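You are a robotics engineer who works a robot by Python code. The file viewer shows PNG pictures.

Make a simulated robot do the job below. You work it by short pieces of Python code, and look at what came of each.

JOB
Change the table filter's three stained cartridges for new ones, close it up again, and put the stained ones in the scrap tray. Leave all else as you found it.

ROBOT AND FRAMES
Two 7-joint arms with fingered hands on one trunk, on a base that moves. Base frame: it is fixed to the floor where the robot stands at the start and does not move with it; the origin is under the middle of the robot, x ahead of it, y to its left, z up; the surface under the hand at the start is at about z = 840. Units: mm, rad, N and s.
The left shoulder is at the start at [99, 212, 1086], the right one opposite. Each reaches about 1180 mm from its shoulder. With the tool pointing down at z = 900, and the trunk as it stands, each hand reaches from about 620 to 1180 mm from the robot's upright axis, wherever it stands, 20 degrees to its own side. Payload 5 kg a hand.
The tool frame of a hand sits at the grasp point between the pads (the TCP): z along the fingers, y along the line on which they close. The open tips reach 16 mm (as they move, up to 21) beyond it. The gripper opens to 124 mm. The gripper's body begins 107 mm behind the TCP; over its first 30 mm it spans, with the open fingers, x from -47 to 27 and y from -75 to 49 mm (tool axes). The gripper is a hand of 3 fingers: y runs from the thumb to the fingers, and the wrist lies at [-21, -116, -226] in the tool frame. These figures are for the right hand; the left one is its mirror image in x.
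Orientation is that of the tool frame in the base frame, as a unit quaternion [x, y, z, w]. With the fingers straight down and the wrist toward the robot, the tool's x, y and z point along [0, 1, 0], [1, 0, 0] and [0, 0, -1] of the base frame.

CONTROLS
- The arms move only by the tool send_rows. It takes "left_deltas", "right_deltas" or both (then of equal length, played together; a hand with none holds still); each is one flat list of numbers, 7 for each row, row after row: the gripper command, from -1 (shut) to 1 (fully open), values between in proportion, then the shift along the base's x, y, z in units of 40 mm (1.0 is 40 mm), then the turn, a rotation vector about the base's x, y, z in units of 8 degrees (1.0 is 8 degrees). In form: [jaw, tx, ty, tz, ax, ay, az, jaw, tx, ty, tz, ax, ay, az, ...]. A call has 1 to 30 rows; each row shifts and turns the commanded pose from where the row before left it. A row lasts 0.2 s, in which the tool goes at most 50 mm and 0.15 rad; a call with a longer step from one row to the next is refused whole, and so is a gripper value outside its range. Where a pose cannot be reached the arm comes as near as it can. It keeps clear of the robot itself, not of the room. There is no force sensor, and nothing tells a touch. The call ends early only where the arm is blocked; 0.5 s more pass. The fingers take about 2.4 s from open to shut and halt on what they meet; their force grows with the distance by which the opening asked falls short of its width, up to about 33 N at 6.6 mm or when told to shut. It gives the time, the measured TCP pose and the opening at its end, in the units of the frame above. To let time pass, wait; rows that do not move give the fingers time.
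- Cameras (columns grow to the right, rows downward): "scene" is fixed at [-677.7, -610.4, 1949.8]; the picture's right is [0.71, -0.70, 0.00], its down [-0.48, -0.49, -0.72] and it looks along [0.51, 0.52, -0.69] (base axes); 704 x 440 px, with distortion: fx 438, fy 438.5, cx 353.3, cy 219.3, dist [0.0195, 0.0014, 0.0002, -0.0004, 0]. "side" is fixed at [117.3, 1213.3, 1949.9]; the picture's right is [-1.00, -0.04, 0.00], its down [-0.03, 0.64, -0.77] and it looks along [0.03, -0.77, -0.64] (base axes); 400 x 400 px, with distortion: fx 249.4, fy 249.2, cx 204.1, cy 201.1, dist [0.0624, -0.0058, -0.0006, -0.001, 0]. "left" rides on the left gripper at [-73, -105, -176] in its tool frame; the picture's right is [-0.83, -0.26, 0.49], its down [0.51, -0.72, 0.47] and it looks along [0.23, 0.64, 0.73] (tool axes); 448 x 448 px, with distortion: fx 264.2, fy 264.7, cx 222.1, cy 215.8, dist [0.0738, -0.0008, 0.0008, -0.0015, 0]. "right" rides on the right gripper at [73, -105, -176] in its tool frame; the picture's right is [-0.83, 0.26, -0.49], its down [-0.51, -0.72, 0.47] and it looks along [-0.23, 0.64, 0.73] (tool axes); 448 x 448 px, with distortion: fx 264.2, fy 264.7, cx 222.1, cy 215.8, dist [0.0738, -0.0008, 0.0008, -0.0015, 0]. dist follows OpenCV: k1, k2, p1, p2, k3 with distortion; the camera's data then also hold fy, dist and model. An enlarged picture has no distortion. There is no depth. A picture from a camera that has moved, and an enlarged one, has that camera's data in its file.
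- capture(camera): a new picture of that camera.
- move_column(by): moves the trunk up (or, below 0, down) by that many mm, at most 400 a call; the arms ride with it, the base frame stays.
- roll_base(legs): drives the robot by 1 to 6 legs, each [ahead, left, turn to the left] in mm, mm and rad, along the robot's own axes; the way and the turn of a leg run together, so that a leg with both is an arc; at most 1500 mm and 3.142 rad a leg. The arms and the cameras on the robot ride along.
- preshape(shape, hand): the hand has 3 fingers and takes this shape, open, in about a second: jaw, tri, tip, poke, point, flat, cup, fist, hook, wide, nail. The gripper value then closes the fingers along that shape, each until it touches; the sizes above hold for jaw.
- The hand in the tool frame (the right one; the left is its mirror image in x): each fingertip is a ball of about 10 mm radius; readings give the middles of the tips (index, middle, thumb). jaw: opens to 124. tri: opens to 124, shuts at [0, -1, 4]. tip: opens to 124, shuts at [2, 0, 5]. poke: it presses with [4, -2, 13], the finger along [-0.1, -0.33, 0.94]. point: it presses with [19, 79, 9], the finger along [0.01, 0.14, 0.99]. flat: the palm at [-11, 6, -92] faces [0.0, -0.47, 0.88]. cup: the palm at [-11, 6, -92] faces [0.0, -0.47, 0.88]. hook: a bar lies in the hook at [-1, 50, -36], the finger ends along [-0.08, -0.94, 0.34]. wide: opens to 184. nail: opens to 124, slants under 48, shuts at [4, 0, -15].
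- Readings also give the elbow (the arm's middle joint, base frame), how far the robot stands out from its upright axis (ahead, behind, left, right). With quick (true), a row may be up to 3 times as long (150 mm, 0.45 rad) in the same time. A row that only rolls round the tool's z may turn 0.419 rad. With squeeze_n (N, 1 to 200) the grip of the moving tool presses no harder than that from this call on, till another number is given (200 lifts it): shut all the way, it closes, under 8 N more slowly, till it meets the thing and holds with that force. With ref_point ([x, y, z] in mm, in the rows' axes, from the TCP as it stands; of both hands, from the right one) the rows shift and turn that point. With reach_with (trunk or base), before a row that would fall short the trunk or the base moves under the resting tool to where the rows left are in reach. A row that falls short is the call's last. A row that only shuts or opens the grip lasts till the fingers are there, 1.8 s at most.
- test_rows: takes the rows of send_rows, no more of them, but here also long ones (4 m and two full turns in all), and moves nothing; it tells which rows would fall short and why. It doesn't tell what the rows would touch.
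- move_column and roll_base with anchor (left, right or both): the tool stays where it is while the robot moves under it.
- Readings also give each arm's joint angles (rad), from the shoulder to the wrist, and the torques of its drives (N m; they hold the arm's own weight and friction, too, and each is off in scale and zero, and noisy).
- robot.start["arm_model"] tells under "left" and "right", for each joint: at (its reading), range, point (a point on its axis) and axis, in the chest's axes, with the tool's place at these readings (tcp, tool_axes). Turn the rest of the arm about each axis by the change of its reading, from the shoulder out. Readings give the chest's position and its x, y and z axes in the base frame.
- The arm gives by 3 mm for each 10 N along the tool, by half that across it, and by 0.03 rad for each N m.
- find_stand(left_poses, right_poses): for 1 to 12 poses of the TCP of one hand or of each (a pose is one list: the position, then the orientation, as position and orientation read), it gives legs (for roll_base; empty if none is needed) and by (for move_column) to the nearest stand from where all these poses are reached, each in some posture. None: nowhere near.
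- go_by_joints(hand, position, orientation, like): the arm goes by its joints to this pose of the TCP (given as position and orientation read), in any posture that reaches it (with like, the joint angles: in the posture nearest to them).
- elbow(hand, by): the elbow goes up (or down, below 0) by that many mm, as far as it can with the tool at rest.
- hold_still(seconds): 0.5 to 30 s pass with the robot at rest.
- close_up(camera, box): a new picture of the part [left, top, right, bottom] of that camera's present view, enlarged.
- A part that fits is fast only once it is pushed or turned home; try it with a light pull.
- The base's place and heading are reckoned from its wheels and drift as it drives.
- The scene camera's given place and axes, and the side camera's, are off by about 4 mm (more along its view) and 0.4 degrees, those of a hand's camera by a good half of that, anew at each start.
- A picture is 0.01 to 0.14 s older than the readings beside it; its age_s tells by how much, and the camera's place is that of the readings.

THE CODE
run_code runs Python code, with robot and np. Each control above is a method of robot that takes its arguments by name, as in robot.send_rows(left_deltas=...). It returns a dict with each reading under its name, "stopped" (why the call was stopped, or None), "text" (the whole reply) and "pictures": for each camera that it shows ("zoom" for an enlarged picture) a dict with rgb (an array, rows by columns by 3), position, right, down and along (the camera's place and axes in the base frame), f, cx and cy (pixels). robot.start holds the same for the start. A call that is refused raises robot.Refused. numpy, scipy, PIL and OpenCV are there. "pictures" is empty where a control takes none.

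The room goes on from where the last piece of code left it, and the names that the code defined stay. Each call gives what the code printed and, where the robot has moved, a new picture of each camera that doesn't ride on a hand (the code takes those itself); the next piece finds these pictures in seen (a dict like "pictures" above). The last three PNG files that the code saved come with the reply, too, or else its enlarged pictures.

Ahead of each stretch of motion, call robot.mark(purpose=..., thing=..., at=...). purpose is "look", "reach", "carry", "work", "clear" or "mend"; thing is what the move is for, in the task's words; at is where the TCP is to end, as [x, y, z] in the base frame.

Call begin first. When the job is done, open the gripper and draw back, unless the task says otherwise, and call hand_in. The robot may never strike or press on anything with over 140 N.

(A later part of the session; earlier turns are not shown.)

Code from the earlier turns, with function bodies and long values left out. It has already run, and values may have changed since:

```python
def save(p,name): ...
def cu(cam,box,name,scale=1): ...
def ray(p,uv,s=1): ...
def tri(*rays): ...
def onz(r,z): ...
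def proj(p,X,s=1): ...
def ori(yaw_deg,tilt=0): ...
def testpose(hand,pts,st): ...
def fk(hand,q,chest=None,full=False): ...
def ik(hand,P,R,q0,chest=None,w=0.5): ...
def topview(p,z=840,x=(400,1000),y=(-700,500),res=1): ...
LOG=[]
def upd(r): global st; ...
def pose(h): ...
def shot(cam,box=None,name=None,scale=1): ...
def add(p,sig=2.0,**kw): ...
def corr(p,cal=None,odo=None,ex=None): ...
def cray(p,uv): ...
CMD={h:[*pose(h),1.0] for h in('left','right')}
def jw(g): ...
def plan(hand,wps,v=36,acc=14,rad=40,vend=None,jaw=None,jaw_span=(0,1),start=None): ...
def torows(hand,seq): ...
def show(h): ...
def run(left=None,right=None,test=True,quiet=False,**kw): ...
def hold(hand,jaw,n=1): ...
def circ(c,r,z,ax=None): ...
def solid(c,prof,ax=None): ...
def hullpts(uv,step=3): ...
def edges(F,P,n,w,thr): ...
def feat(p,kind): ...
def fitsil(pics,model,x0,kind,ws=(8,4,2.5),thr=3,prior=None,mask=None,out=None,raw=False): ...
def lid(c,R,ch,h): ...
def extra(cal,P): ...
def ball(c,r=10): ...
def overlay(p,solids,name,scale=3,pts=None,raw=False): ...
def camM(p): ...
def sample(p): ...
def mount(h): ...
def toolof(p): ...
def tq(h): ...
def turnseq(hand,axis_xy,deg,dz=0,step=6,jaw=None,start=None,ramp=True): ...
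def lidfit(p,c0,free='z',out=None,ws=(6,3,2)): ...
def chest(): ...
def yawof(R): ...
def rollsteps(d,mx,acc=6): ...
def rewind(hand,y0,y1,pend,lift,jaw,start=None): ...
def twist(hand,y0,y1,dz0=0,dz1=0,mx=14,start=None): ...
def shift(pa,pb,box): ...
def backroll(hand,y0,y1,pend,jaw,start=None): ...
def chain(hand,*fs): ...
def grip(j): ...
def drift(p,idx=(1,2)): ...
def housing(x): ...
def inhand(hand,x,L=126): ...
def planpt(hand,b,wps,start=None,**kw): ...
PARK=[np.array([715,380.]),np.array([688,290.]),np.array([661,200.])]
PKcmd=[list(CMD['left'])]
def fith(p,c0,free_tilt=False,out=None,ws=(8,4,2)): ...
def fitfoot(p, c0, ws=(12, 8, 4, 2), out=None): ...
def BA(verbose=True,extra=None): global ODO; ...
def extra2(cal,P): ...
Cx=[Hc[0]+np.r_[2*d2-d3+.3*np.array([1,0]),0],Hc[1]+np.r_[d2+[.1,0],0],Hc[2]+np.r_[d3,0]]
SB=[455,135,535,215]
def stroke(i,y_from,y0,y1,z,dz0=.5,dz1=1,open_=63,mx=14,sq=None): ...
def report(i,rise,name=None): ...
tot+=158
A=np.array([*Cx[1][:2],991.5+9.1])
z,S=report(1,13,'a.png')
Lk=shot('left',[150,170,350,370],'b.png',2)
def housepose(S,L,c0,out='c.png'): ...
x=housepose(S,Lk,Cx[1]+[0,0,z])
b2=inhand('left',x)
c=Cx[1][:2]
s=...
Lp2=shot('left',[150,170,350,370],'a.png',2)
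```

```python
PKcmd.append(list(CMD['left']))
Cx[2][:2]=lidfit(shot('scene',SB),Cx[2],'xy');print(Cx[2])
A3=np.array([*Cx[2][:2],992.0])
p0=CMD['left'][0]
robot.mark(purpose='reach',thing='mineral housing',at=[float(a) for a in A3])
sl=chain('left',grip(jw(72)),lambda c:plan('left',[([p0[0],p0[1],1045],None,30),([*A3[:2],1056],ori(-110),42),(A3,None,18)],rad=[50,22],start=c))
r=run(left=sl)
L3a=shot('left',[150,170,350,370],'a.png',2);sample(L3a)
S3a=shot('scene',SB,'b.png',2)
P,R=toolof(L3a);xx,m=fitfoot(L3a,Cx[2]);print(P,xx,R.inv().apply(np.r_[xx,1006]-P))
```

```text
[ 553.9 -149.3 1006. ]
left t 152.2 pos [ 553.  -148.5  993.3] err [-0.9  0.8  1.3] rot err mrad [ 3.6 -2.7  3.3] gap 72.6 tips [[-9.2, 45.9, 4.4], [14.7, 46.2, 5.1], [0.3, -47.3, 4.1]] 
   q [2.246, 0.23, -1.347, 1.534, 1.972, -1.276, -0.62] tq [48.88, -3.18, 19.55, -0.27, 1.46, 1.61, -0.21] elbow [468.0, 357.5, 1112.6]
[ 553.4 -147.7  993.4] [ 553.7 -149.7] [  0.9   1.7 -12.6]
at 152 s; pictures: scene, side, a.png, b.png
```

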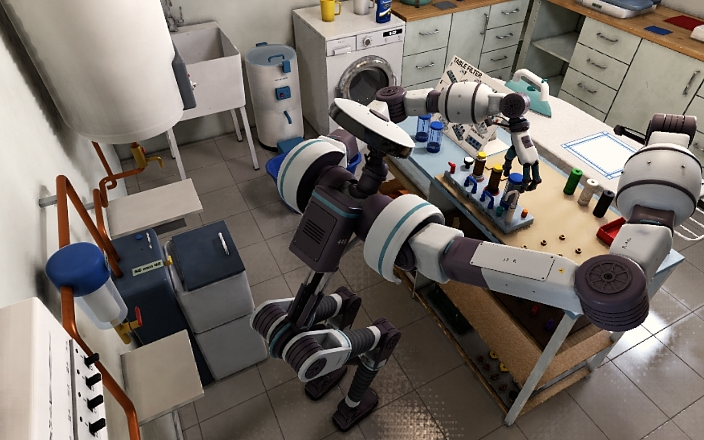

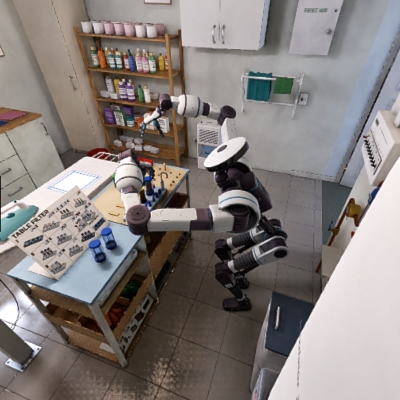

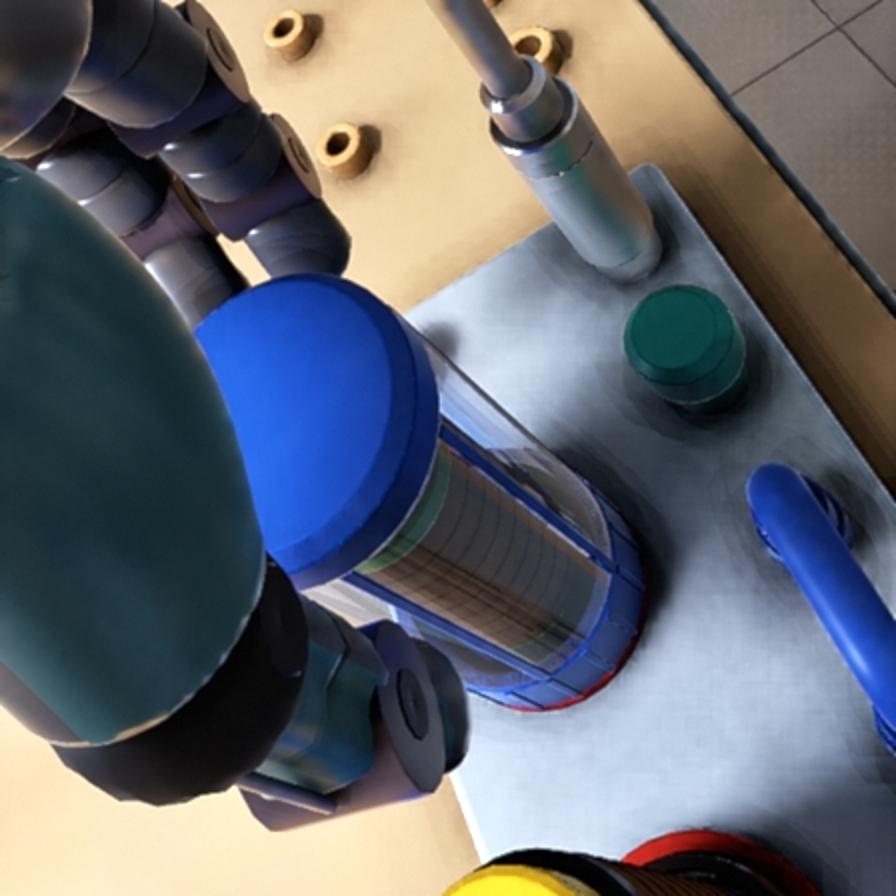

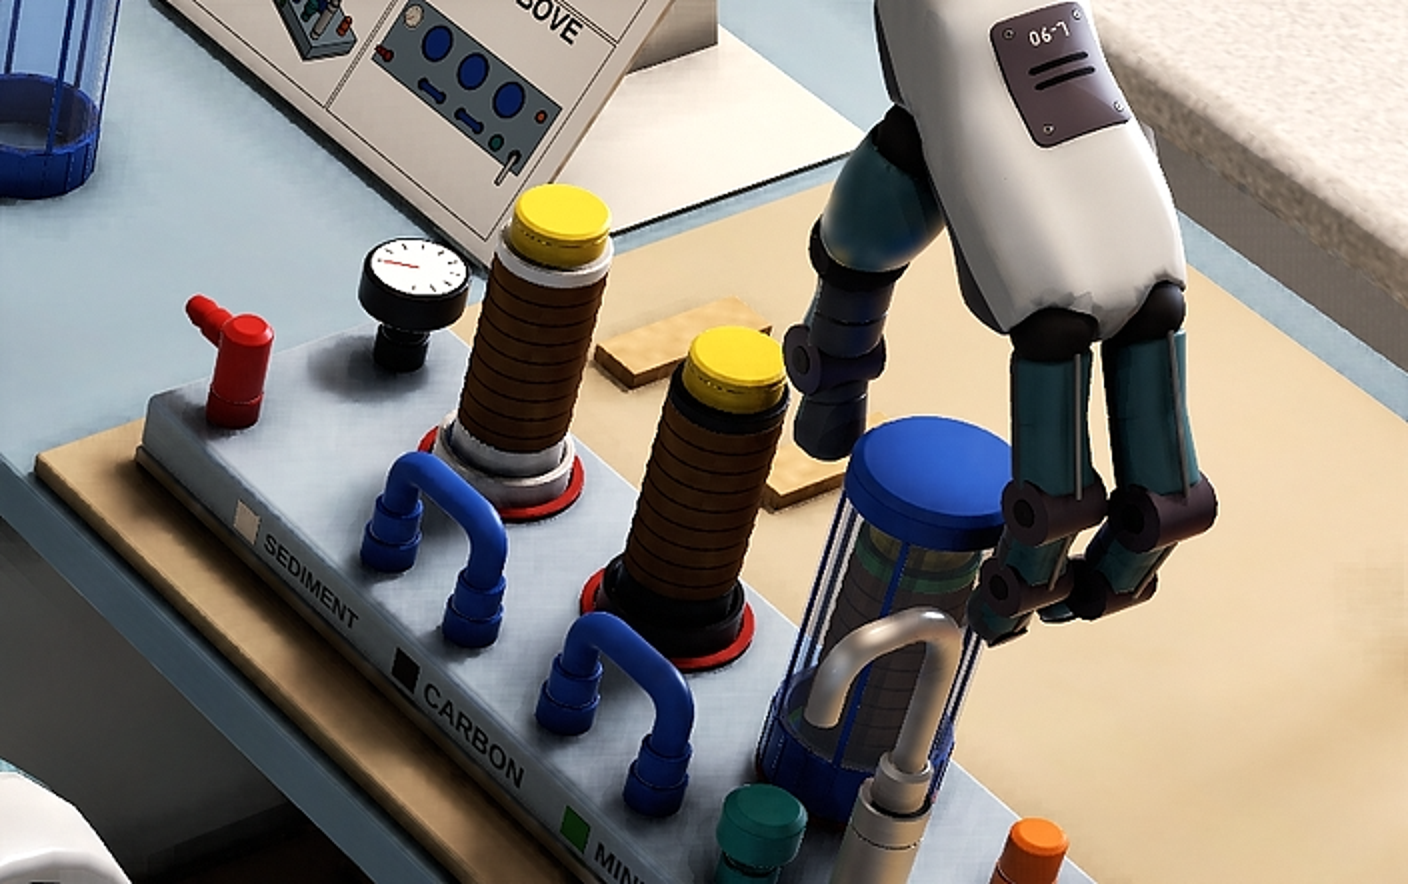

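```python
OFFL=np.array([-0.3,0.8,0])
def stroke(i,y_from,y0,y1,z,dz0=.5,dz1=1,open_=63,mx=14,sq=None):
    A=np.array([*Cx[i][:2],z])-OFFL
    s=chain('left',grip(jw(open_)),lambda c:backroll('left',y_from,y0,A,jw(open_),c),grip(-1),lambda c:twist('left',y0,y1,dz0,dz1,mx=mx,start=c))
    kw={} if sq is None else dict(squeeze_n=sq)
    return run(left=s,quiet=True,**kw)
robot.mark(purpose='work',thing='mineral housing',at=[float(Cx[2][0]),float(Cx[2][1]),1005.0])
s=chain('left',lambda c:[(c[0]-OFFL,c[1],jw(60))],grip(-1),lambda c:twist('left',-110,58,0.5,1,mx=14,start=c))
r=run(left=s,squeeze_n=24);tot=168
z,S=report(2,tot/120,'a.png')
```

```text
left t 156.6 pos [ 552.9 -149.3  994. ] err [-1.3  0.8  0.5] rot err mrad [-4.7 -9.1 -2.8] gap 45.7 tips [[-7.9, 33.7, 5.5], [16.3, 30.6, 4.0], [3.4, -34.9, 2.6]] 
   q [2.609, -0.096, -1.71, 1.517, 1.616, -1.962, 2.515] tq [44.92, 5.36, 15.01, -8.34, -2.18, 0.42, 0.21] elbow [433.4, 200.4, 1266.5]
t 156.6 rise 1.45 (expected 1.40) err [-1.3  0.8  0.5] rot [-4.7 -9.1 -2.8] gap 45.7 q5,6 [-1.962, 2.515] tq [44.92, 5.36, 15.01, -8.34, -2.18, 0.42, 0.21]
at 157 s; pictures: scene, side, a.png
```

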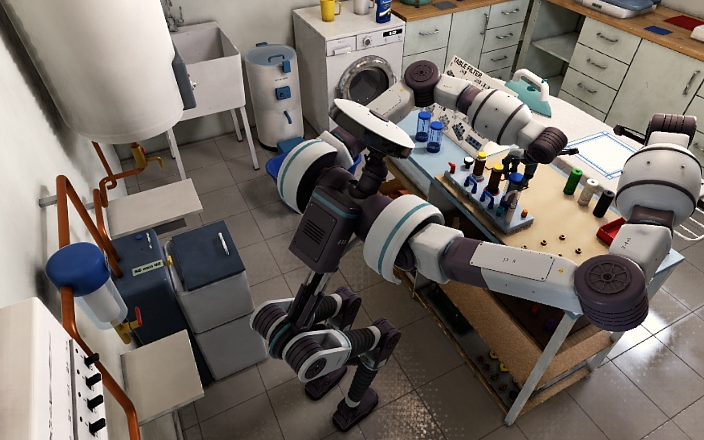

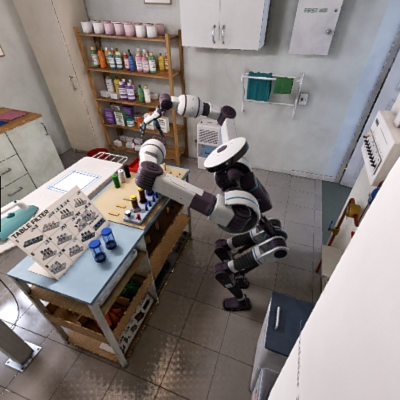

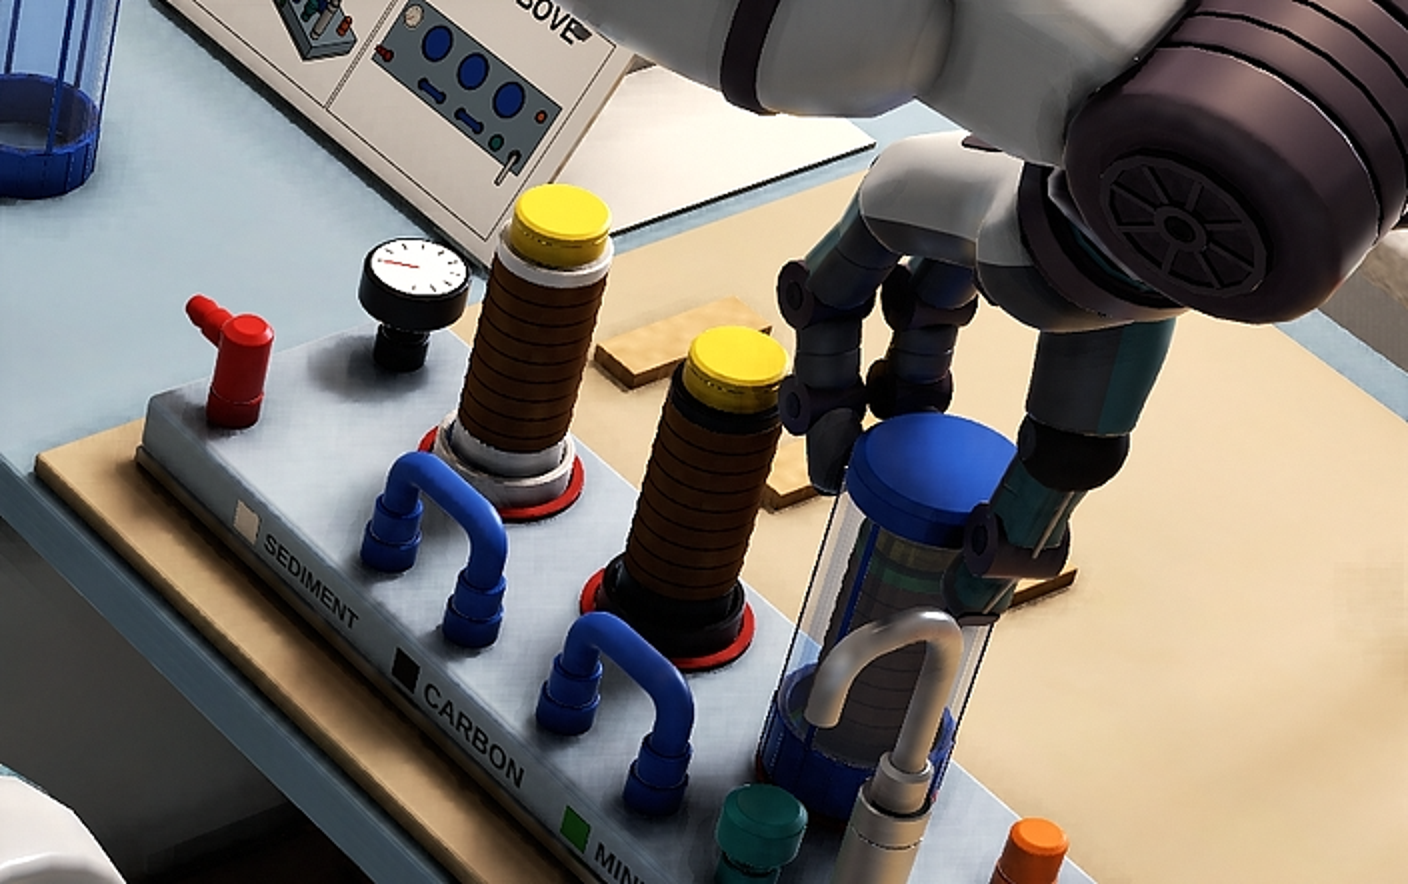

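```python
ok=True
for k in range(5):
    r=stroke(2,58,-110,58,992+tot/120);tot+=168
    if r is None or r['stopped']: ok=False;break
    z,S=report(2,tot/120,'a.png')
    if abs(z-tot/120)>0.8: ok=False;break
if ok:
    r=stroke(2,58,-110,50,991.5+tot/120,dz0=3,dz1=2.5);tot+=160
    z,S=report(2,13,'a.png')
    Lk=shot('left',[150,170,350,370],'b.png',2);sample(Lk)
    x=housepose(S,Lk,Cx[2]+[0,0,z])
print(tot)
```

```text
t 164.4 rise 2.97 (expected 2.80) err [-1.7  1.8 -1.1] rot [-5.5 -4.7  1.6] gap 43.1 q5,6 [-1.96, 2.519] tq [44.9, 5.31, 15.75, -10.42, -2.97, 0.96, 0.18]
t 172.2 rise 4.37 (expected 4.20) err [-0.5  1.4 -0.9] rot [ 6.6 -6.  -2.8] gap 44.3 q5,6 [-1.957, 2.508] tq [45.84, 6.67, 17.85, -10.21, -2.68, 0.99, 0.36]
t 179.9 rise 5.83 (expected 5.60) err [-1.2  2.9 -0.1] rot [ 0.8 -4.4 -2.8] gap 43.6 q5,6 [-1.957, 2.506] tq [44.22, 6.64, 16.05, -9.46, -1.94, 0.69, 0.07]
t 187.6 rise 7.27 (expected 7.00) err [-1.5  2.6 -1.3] rot [-0.6 -1.9  1.1] gap 43.7 q5,6 [-1.981, 2.51] tq [47.49, 6.93, 16.42, -8.94, -2.8, 0.56, 0.21]
t 195.9 rise 8.72 (expected 8.40) err [-0.4  1.6 -0.5] rot [ 0.8 -4.4  1.1] gap 44.6 q5,6 [-1.984, 2.51] tq [44.33, 6.23, 16.03, -7.74, -1.96, 0.22, 0.12]
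t 203.4 rise 13.03 (expected 13.00) err [ 1.   0.7 -0.7] rot [-0.7 -1.9  4. ] gap 44.4 q5,6 [-1.922, 2.396] tq [43.38, 4.55, 16.8, -5.51, -0.2, -0.23, -0.14]
housing [ 554.3 -152.7 1019.4   12.    19.5] 0.32
1168
at 203 s; pictures: scene, side, a.png, b.png, c.png
```

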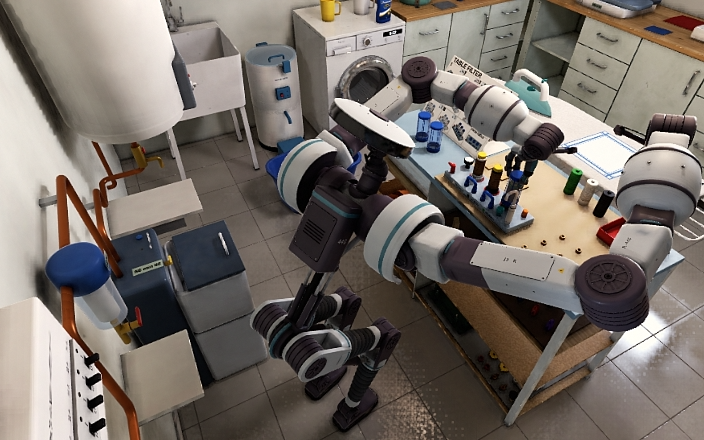

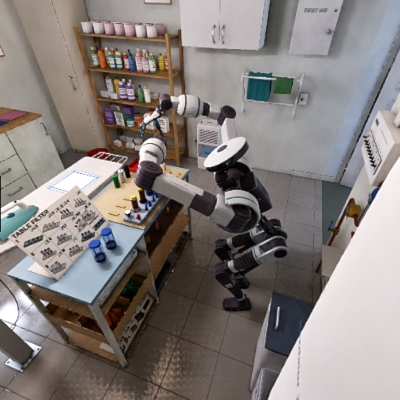

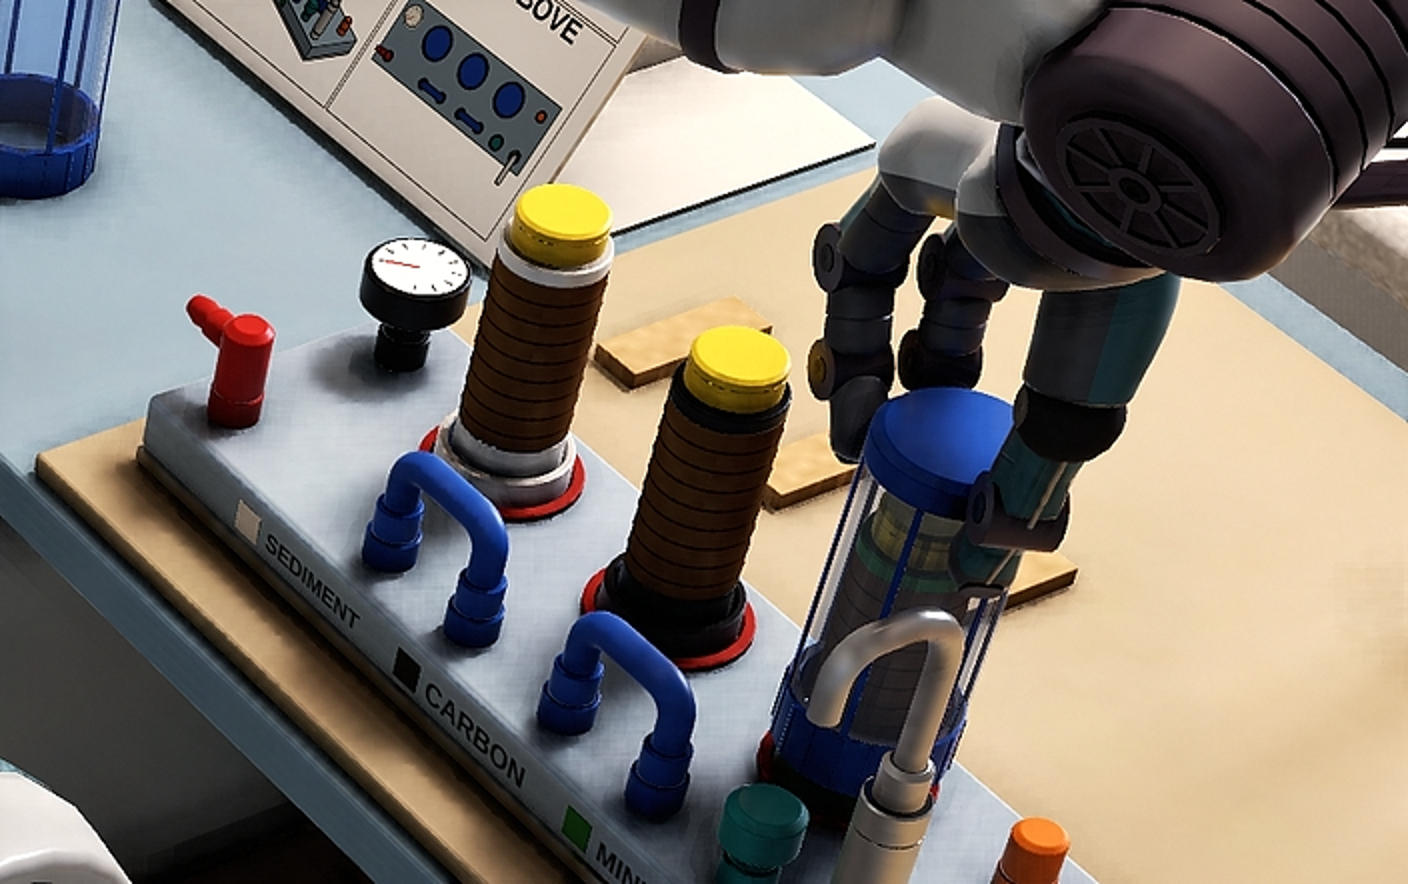

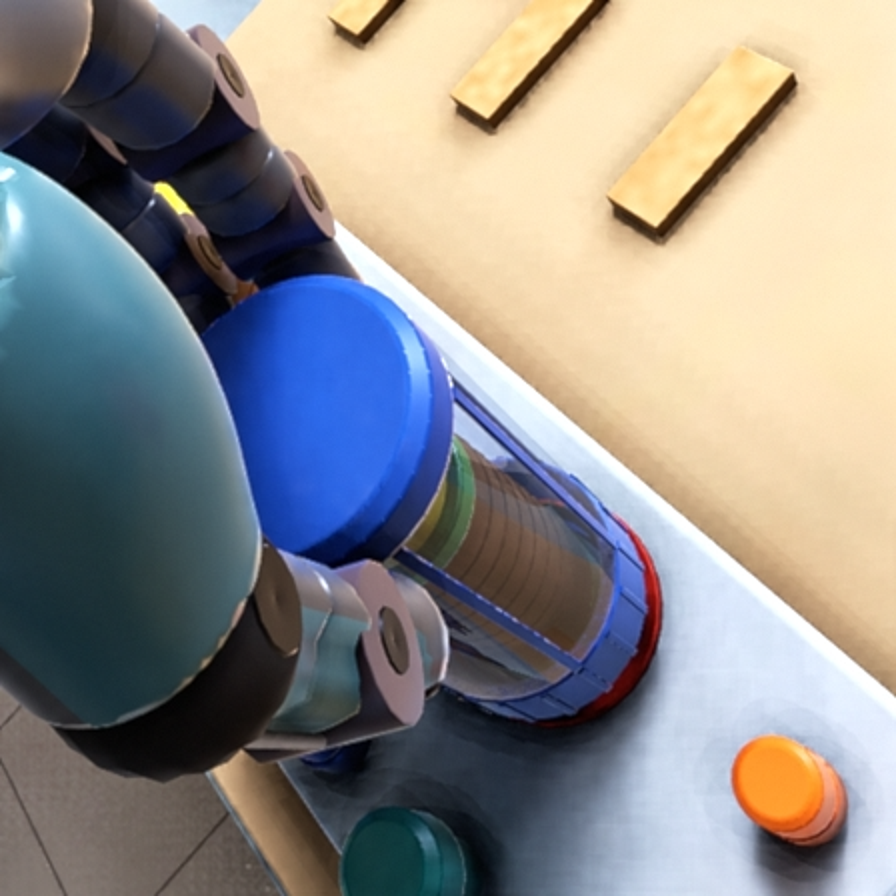

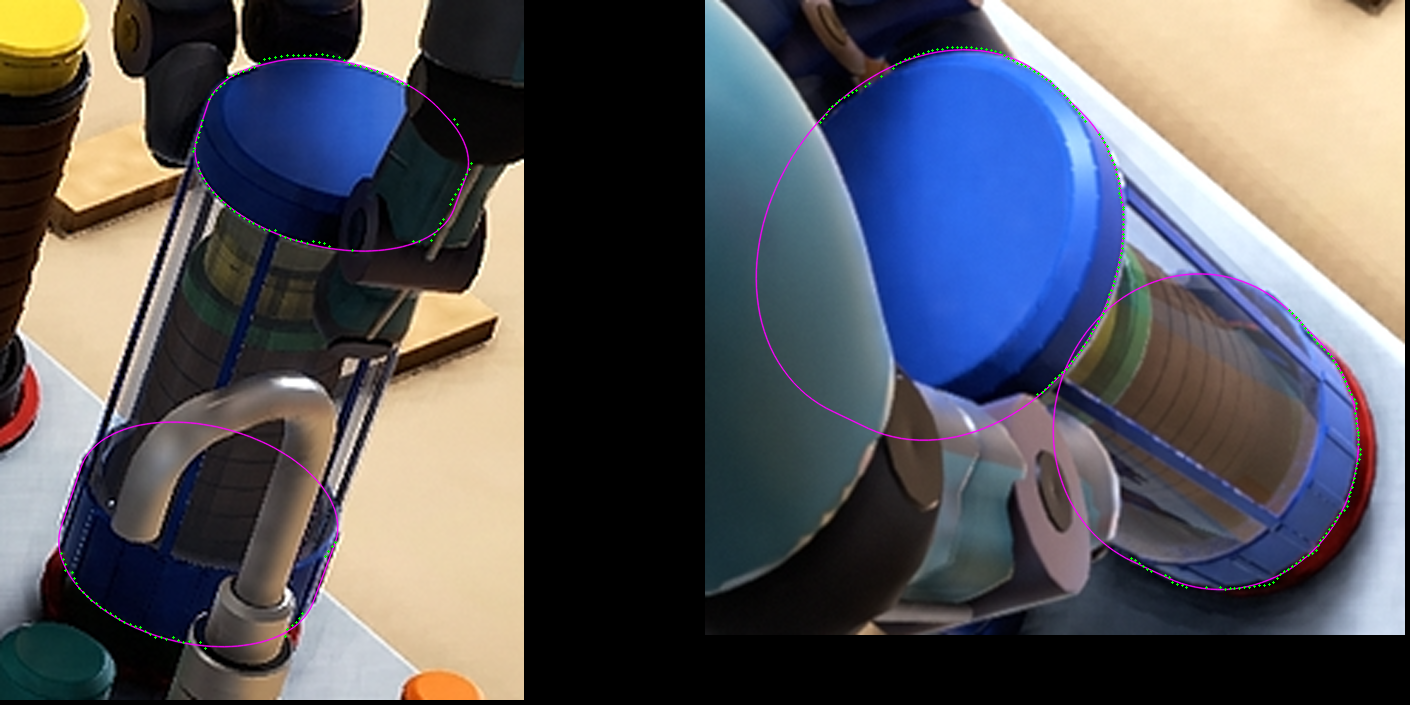

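```python
b3=inhand('left',x);print(b3);b3[:2]*=0.5
c=Cx[2][:2]+[0.4,0]
s=planpt('left',b3,[([*c,903],ori(48),10),([*c,1040],ori(5),28),([*PARK[2],1030],ori(-17),40),([*PARK[2],858],None,30),([*PARK[2],837],None,8)],rad=[8,22,55,10])
print(np.array([p+R.apply(b3) for p,R,j in s])[7:22])
robot.mark(purpose='carry',thing='mineral housing',at=[float(a) for a in s[-1][0]])
r=run(left=s,squeeze_n=18)
Lp3=shot('left',[150,170,350,370],'a.png',2);sample(Lp3)
Sp=shot('scene',[405,100,545,220],'b.png',2)
Sc=shot('scene',SB,'c.png',2)
```

```text
[  1.1  -2.3 112. ]
[[ 554.3 -149.3 1006. ]
 [ 554.3 -149.3 1022.6]
 [ 555.7 -144.6 1036.1]
 [ 563.7 -118.3 1039.1]
 [ 575.1  -81.1 1038. ]
 [ 586.5  -43.8 1037. ]
 [ 597.9   -6.6 1035.9]
 [ 609.3   30.7 1034.8]
 [ 620.6   67.9 1033.8]
 [ 632.   105.1 1032.7]
 [ 643.4  142.4 1031.6]
 [ 653.3  174.7 1025.6]
 [ 658.4  191.5 1010.6]
 [ 660.7  199.   989. ]
 [ 661.   200.   960.8]]
left t 209.8 pos [662.5 198.6 950.3] err [ 0.6 -0.5  1.3] rot err mrad [-0.4 -2.8 -4.3] gap 45.2 tips [[-9.9, 33.2, 5.1], [16.1, 29.9, 5.0], [0.1, -36.1, 2.6]] 
   q [2.372, 0.876, -1.587, 1.965, 1.236, -1.189, 0.871] tq [38.28, -6.1, 17.0, -1.87, 0.05, 1.75, -0.36] elbow [323.1, 629.3, 1139.7]
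at 210 s; pictures: scene, side, a.png, b.png, c.png
```

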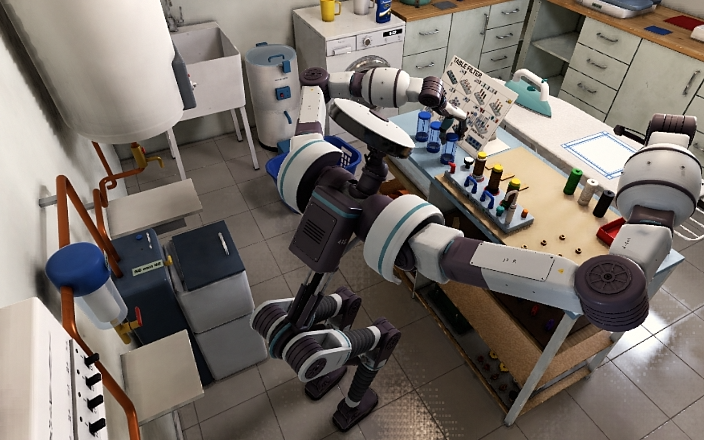

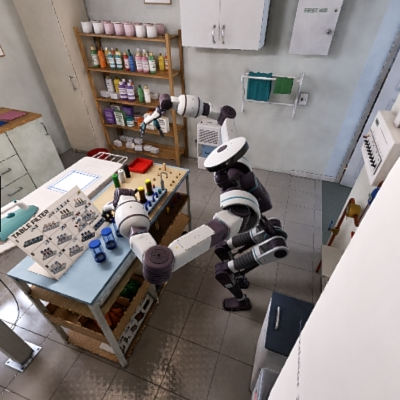

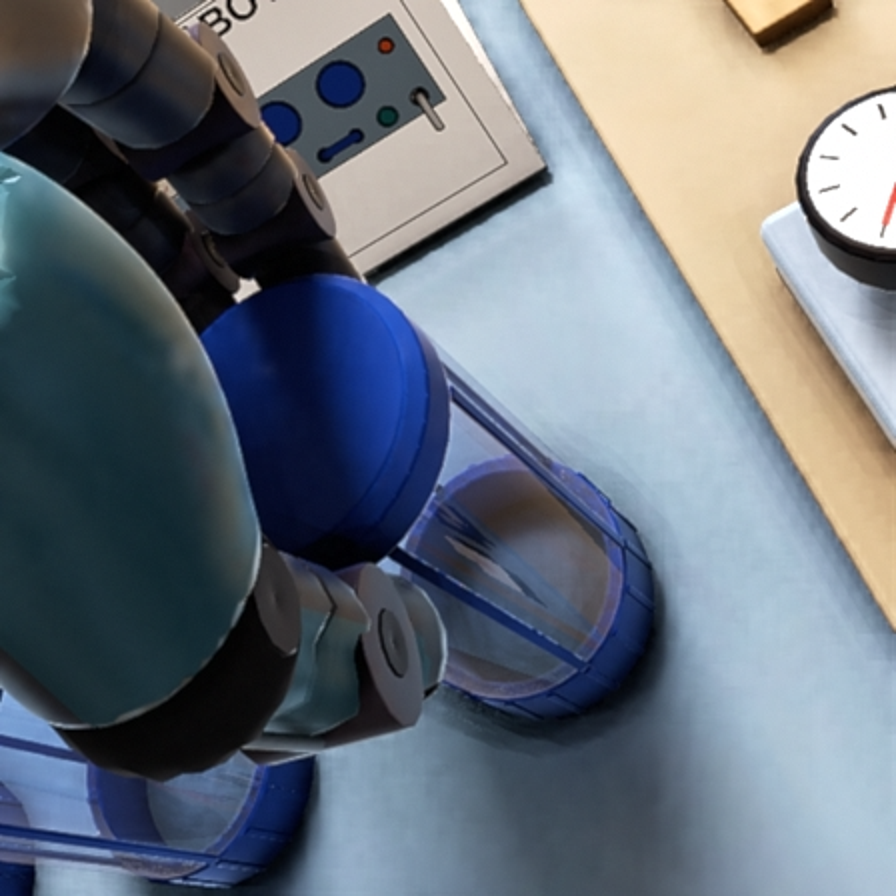

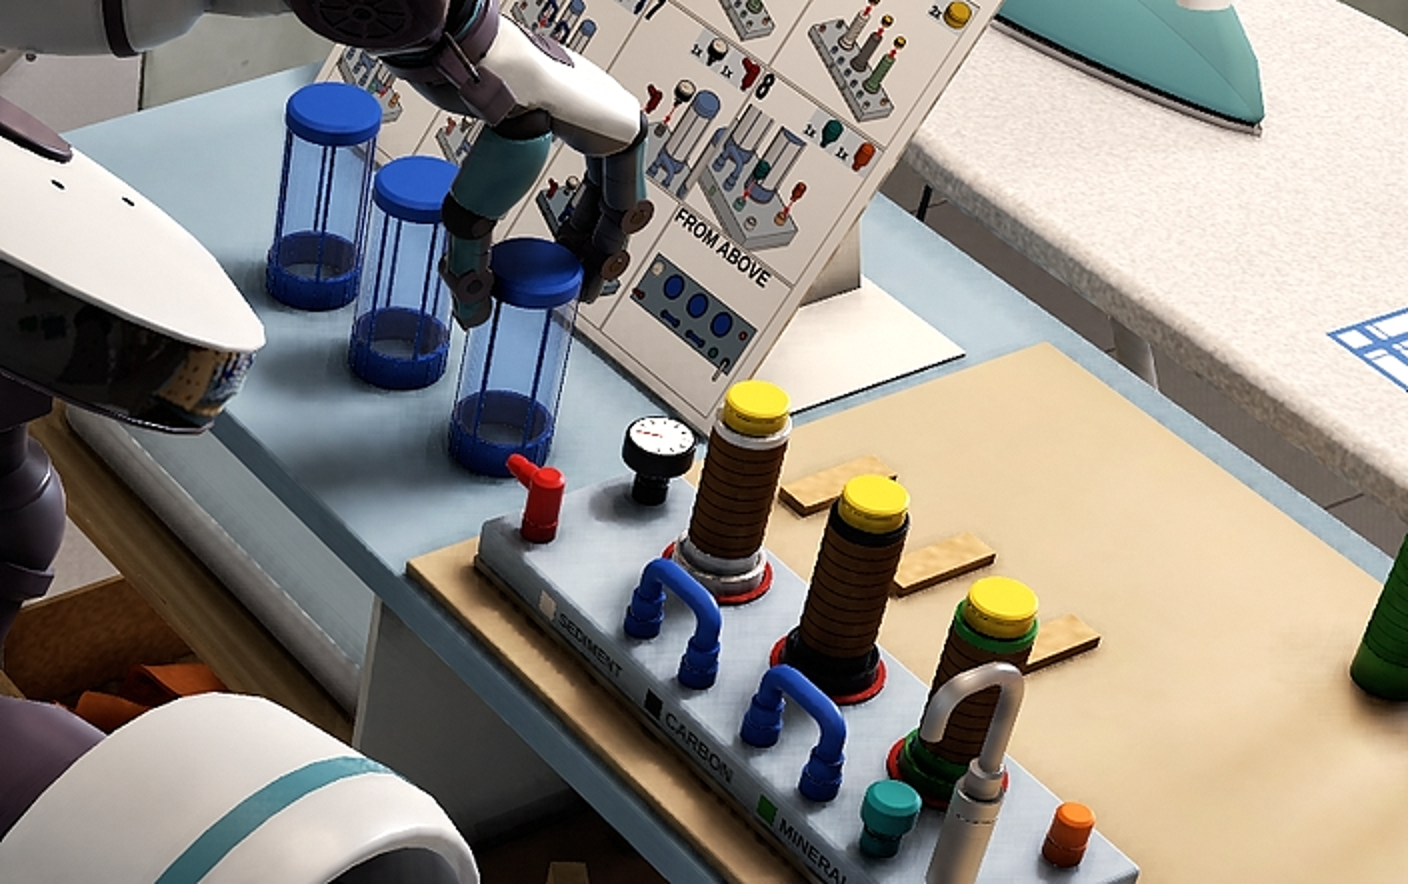

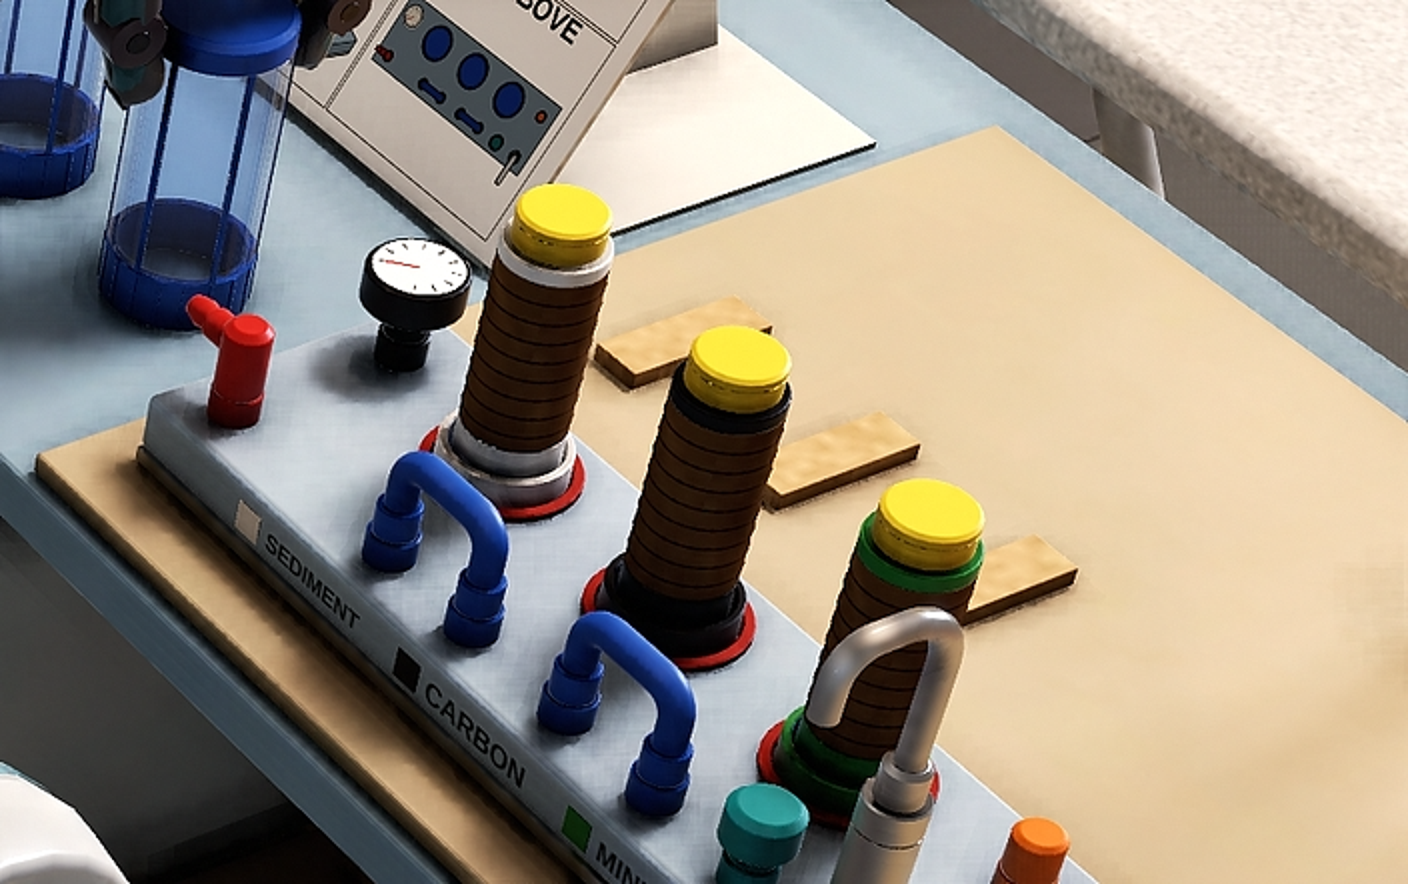

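```python
PKcmd.append(list(CMD['left']))
Sz=shot('scene',[470,146,525,206],'a.png',2)
Sd=shot('side',[118,165,184,231],'b.png',2.5)
def capm(c,R=16,h=14): return solid(c,[(R-1.5,0),(R,-1.5),(R,-h)])
Lc1=[p for p in LOG if p['cam']=='left' and abs(yawof(toolof(p)[1])-92)<2 and abs(toolof(p)[0][1]+63)<3][-1]
for i in range(3):
    c=Cx[i]
    x,m,n=fitsil([Sz],lambda x,_:[capm([c[0]+.3,c[1],x[0]],x[1],x[2])],[991,16,14],'yellow',ws=(6,4,2),out='c.png' if i==0 else None);print(i,x,m,n)
x,m,n=fitsil([Sz,Lc1],lambda x,_:[capm(x[:3],x[3],x[4])],[*Cx[0][:2],991,16,14],'yellow',ws=(8,6,4,2),out='c.png');print(x,m,n)
```

```text
0 [989.7  14.9  15.3] 0.3278041050373304 87
1 [989.   15.6  12.8] 0.279424092798223 90
2 [989.2  15.5  13.1] 0.2432947247791617 102
[607.   21.5 989.6  15.5  12.7] 0.3031039772129702 170
at 210 s; pictures: a.png, b.png, c.png
```

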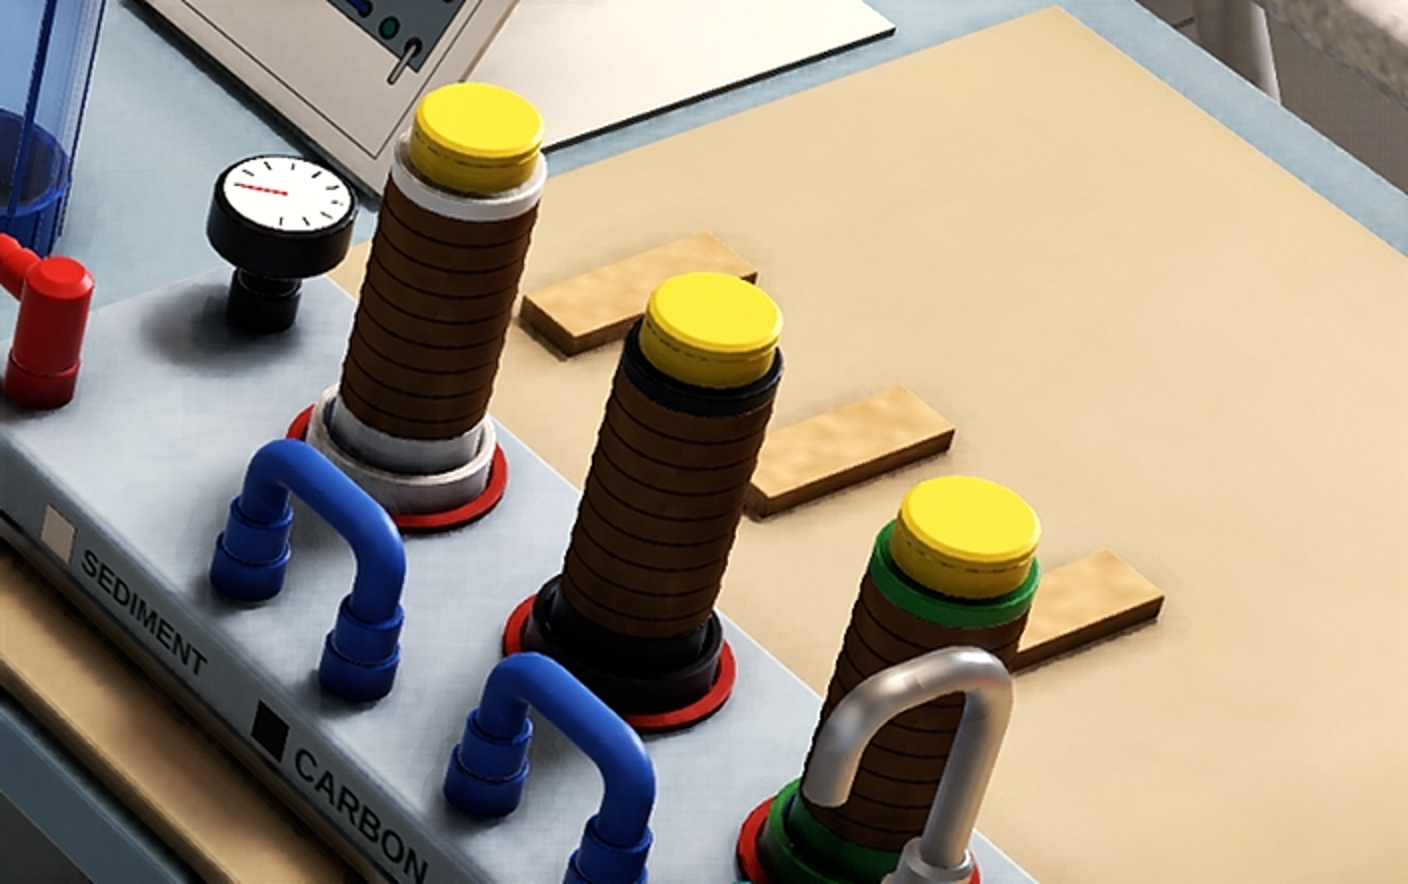

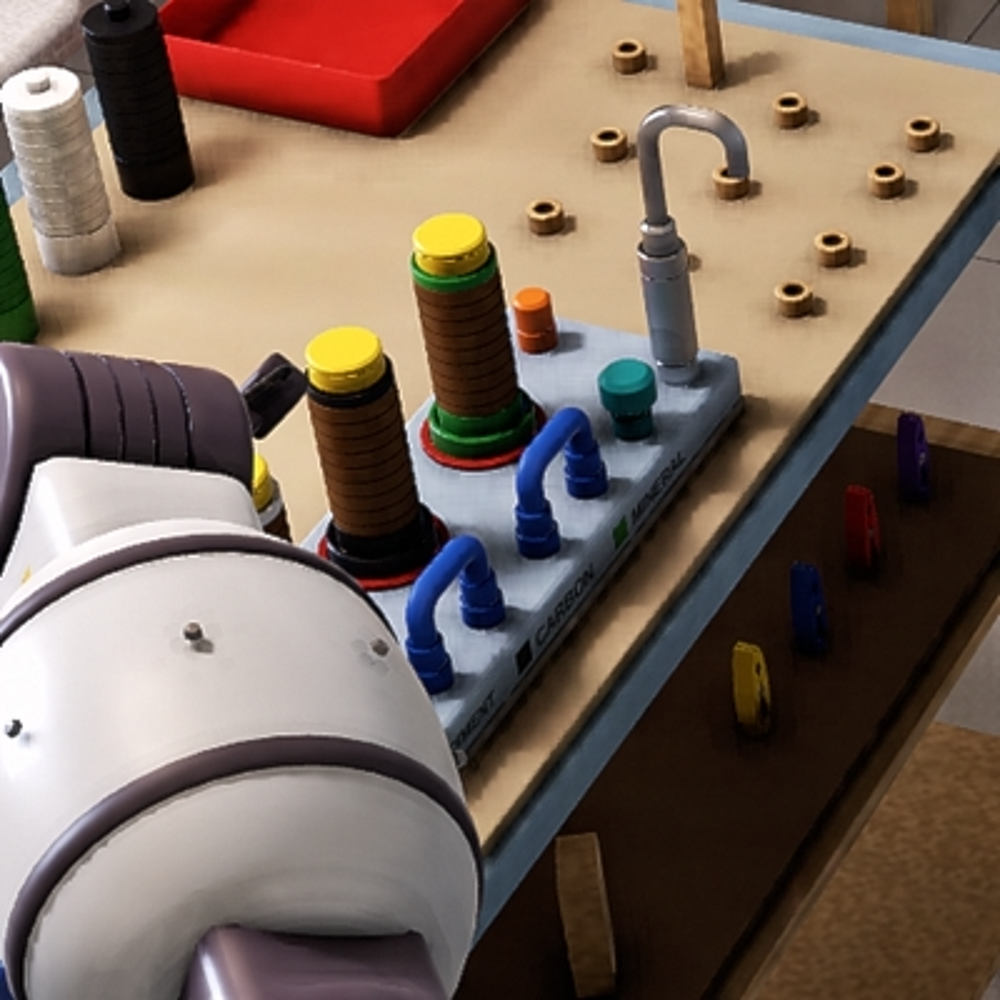

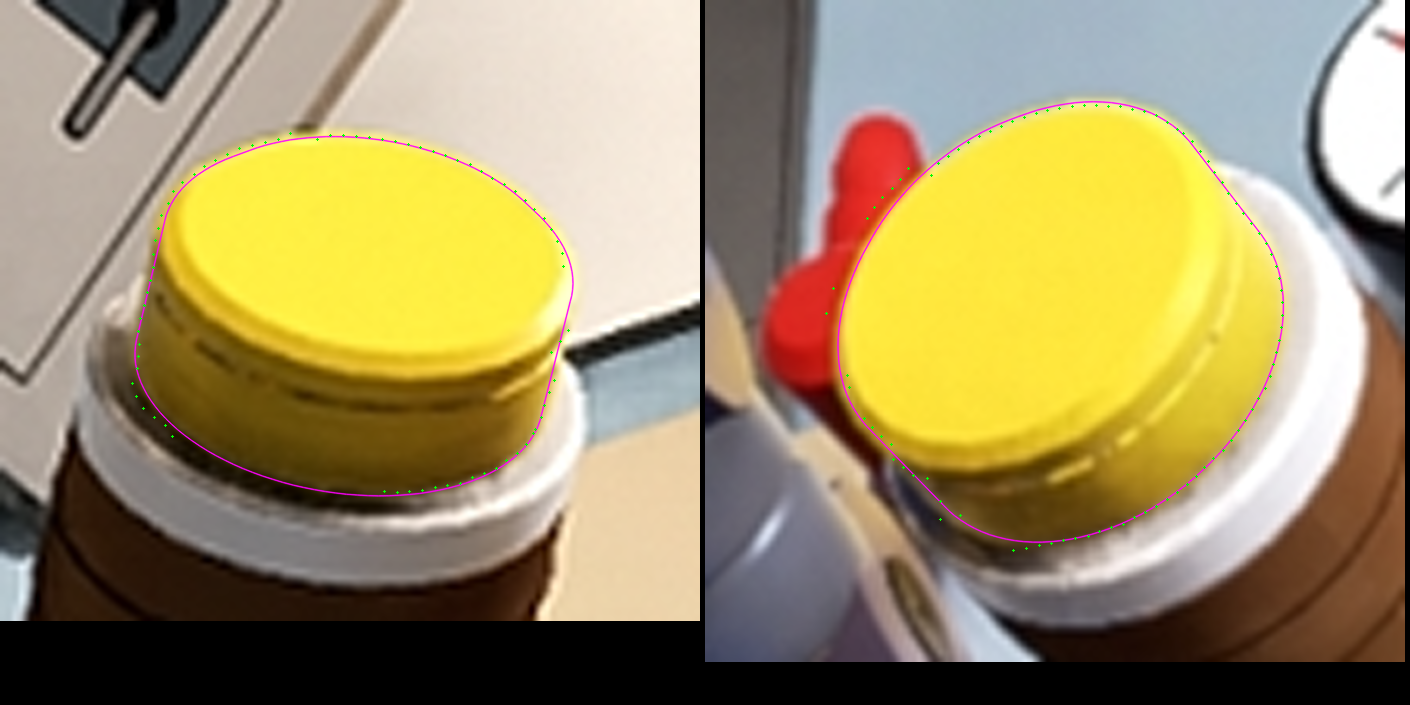

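```python
def oringm(c): return solid(np.r_[c[:2],0],[(27.5,876),(28.5,877.5),(27.5,879)])
def capxy(p,c,z=989.2,out=None,ws=(6,4,2),mask=None):
    x,m,n=fitsil([p],lambda x,_:[capm([x[0],x[1],z],15.5,13)],c[:2],'yellow',ws=ws,out=out,mask=mask);return x
CAPX=[capxy(Sz,Cx[i]) for i in range(3)];print([CAPX[i]-Cx[i][:2] for i in range(3)])
Cx=[Cx[0]+[.5,-.1,0],Cx[1]+[.5,-.1,0],Cx[2]+[.3,-.1,0]]
CY=-30
def capcmd(i,z): return np.array([*Cx[i][:2],z])-ori(CY).apply([2.5,1,0])-OFFL
p0=CMD['left'][0];g=capcmd(0,987.5)
robot.mark(purpose='reach',thing='yellow cap of the sediment cartridge',at=[float(a) for a in g])
sl=chain('left',grip(jw(70)),lambda c:plan('left',[([p0[0],p0[1],1035],None,30),([*g[:2],1040],ori(CY),36),(g,None,14)],rad=[40,22],start=c,jaw=jw(48),jaw_span=(.35,1)))
r=run(left=sl)
Lq=shot('left',[170,200,290,320],'a.png',2);sample(Lq)
Sq=shot('scene',[465,135,515,185],'b.png',2)
P,R=toolof(Lq);xx=capxy(Lq,Cx[0],out='c.png',ws=(12,8,4,2));print(P,xx,R.inv().apply(np.r_[xx,989.2]-P))
```

```text
[array([ 0.6, -0.4]), array([0.2, 0. ]), array([ 0.3, -0.1])]
left t 214.2 pos [607.5  20.6 985.2] err [ 1.6  0.6 -2.3] rot err mrad [-3.5 -2.  -2.7] gap 47.7 tips [[-9.9, 33.2, 5.1], [15.7, 34.3, 5.2], [-0.2, -33.1, 2.4]] 
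   q [2.409, 0.599, -1.538, 1.969, 1.283, -1.222, 0.929] tq [44.03, -4.53, 17.34, -3.14, -0.49, 1.83, -0.17] elbow [398.5, 522.3, 1171.6]
[608.7  19.7 986.6] [606.3  21.2] [ 0.1 -2.8 -2.6]
at 214 s; pictures: scene, side, a.png, b.png, c.png
```

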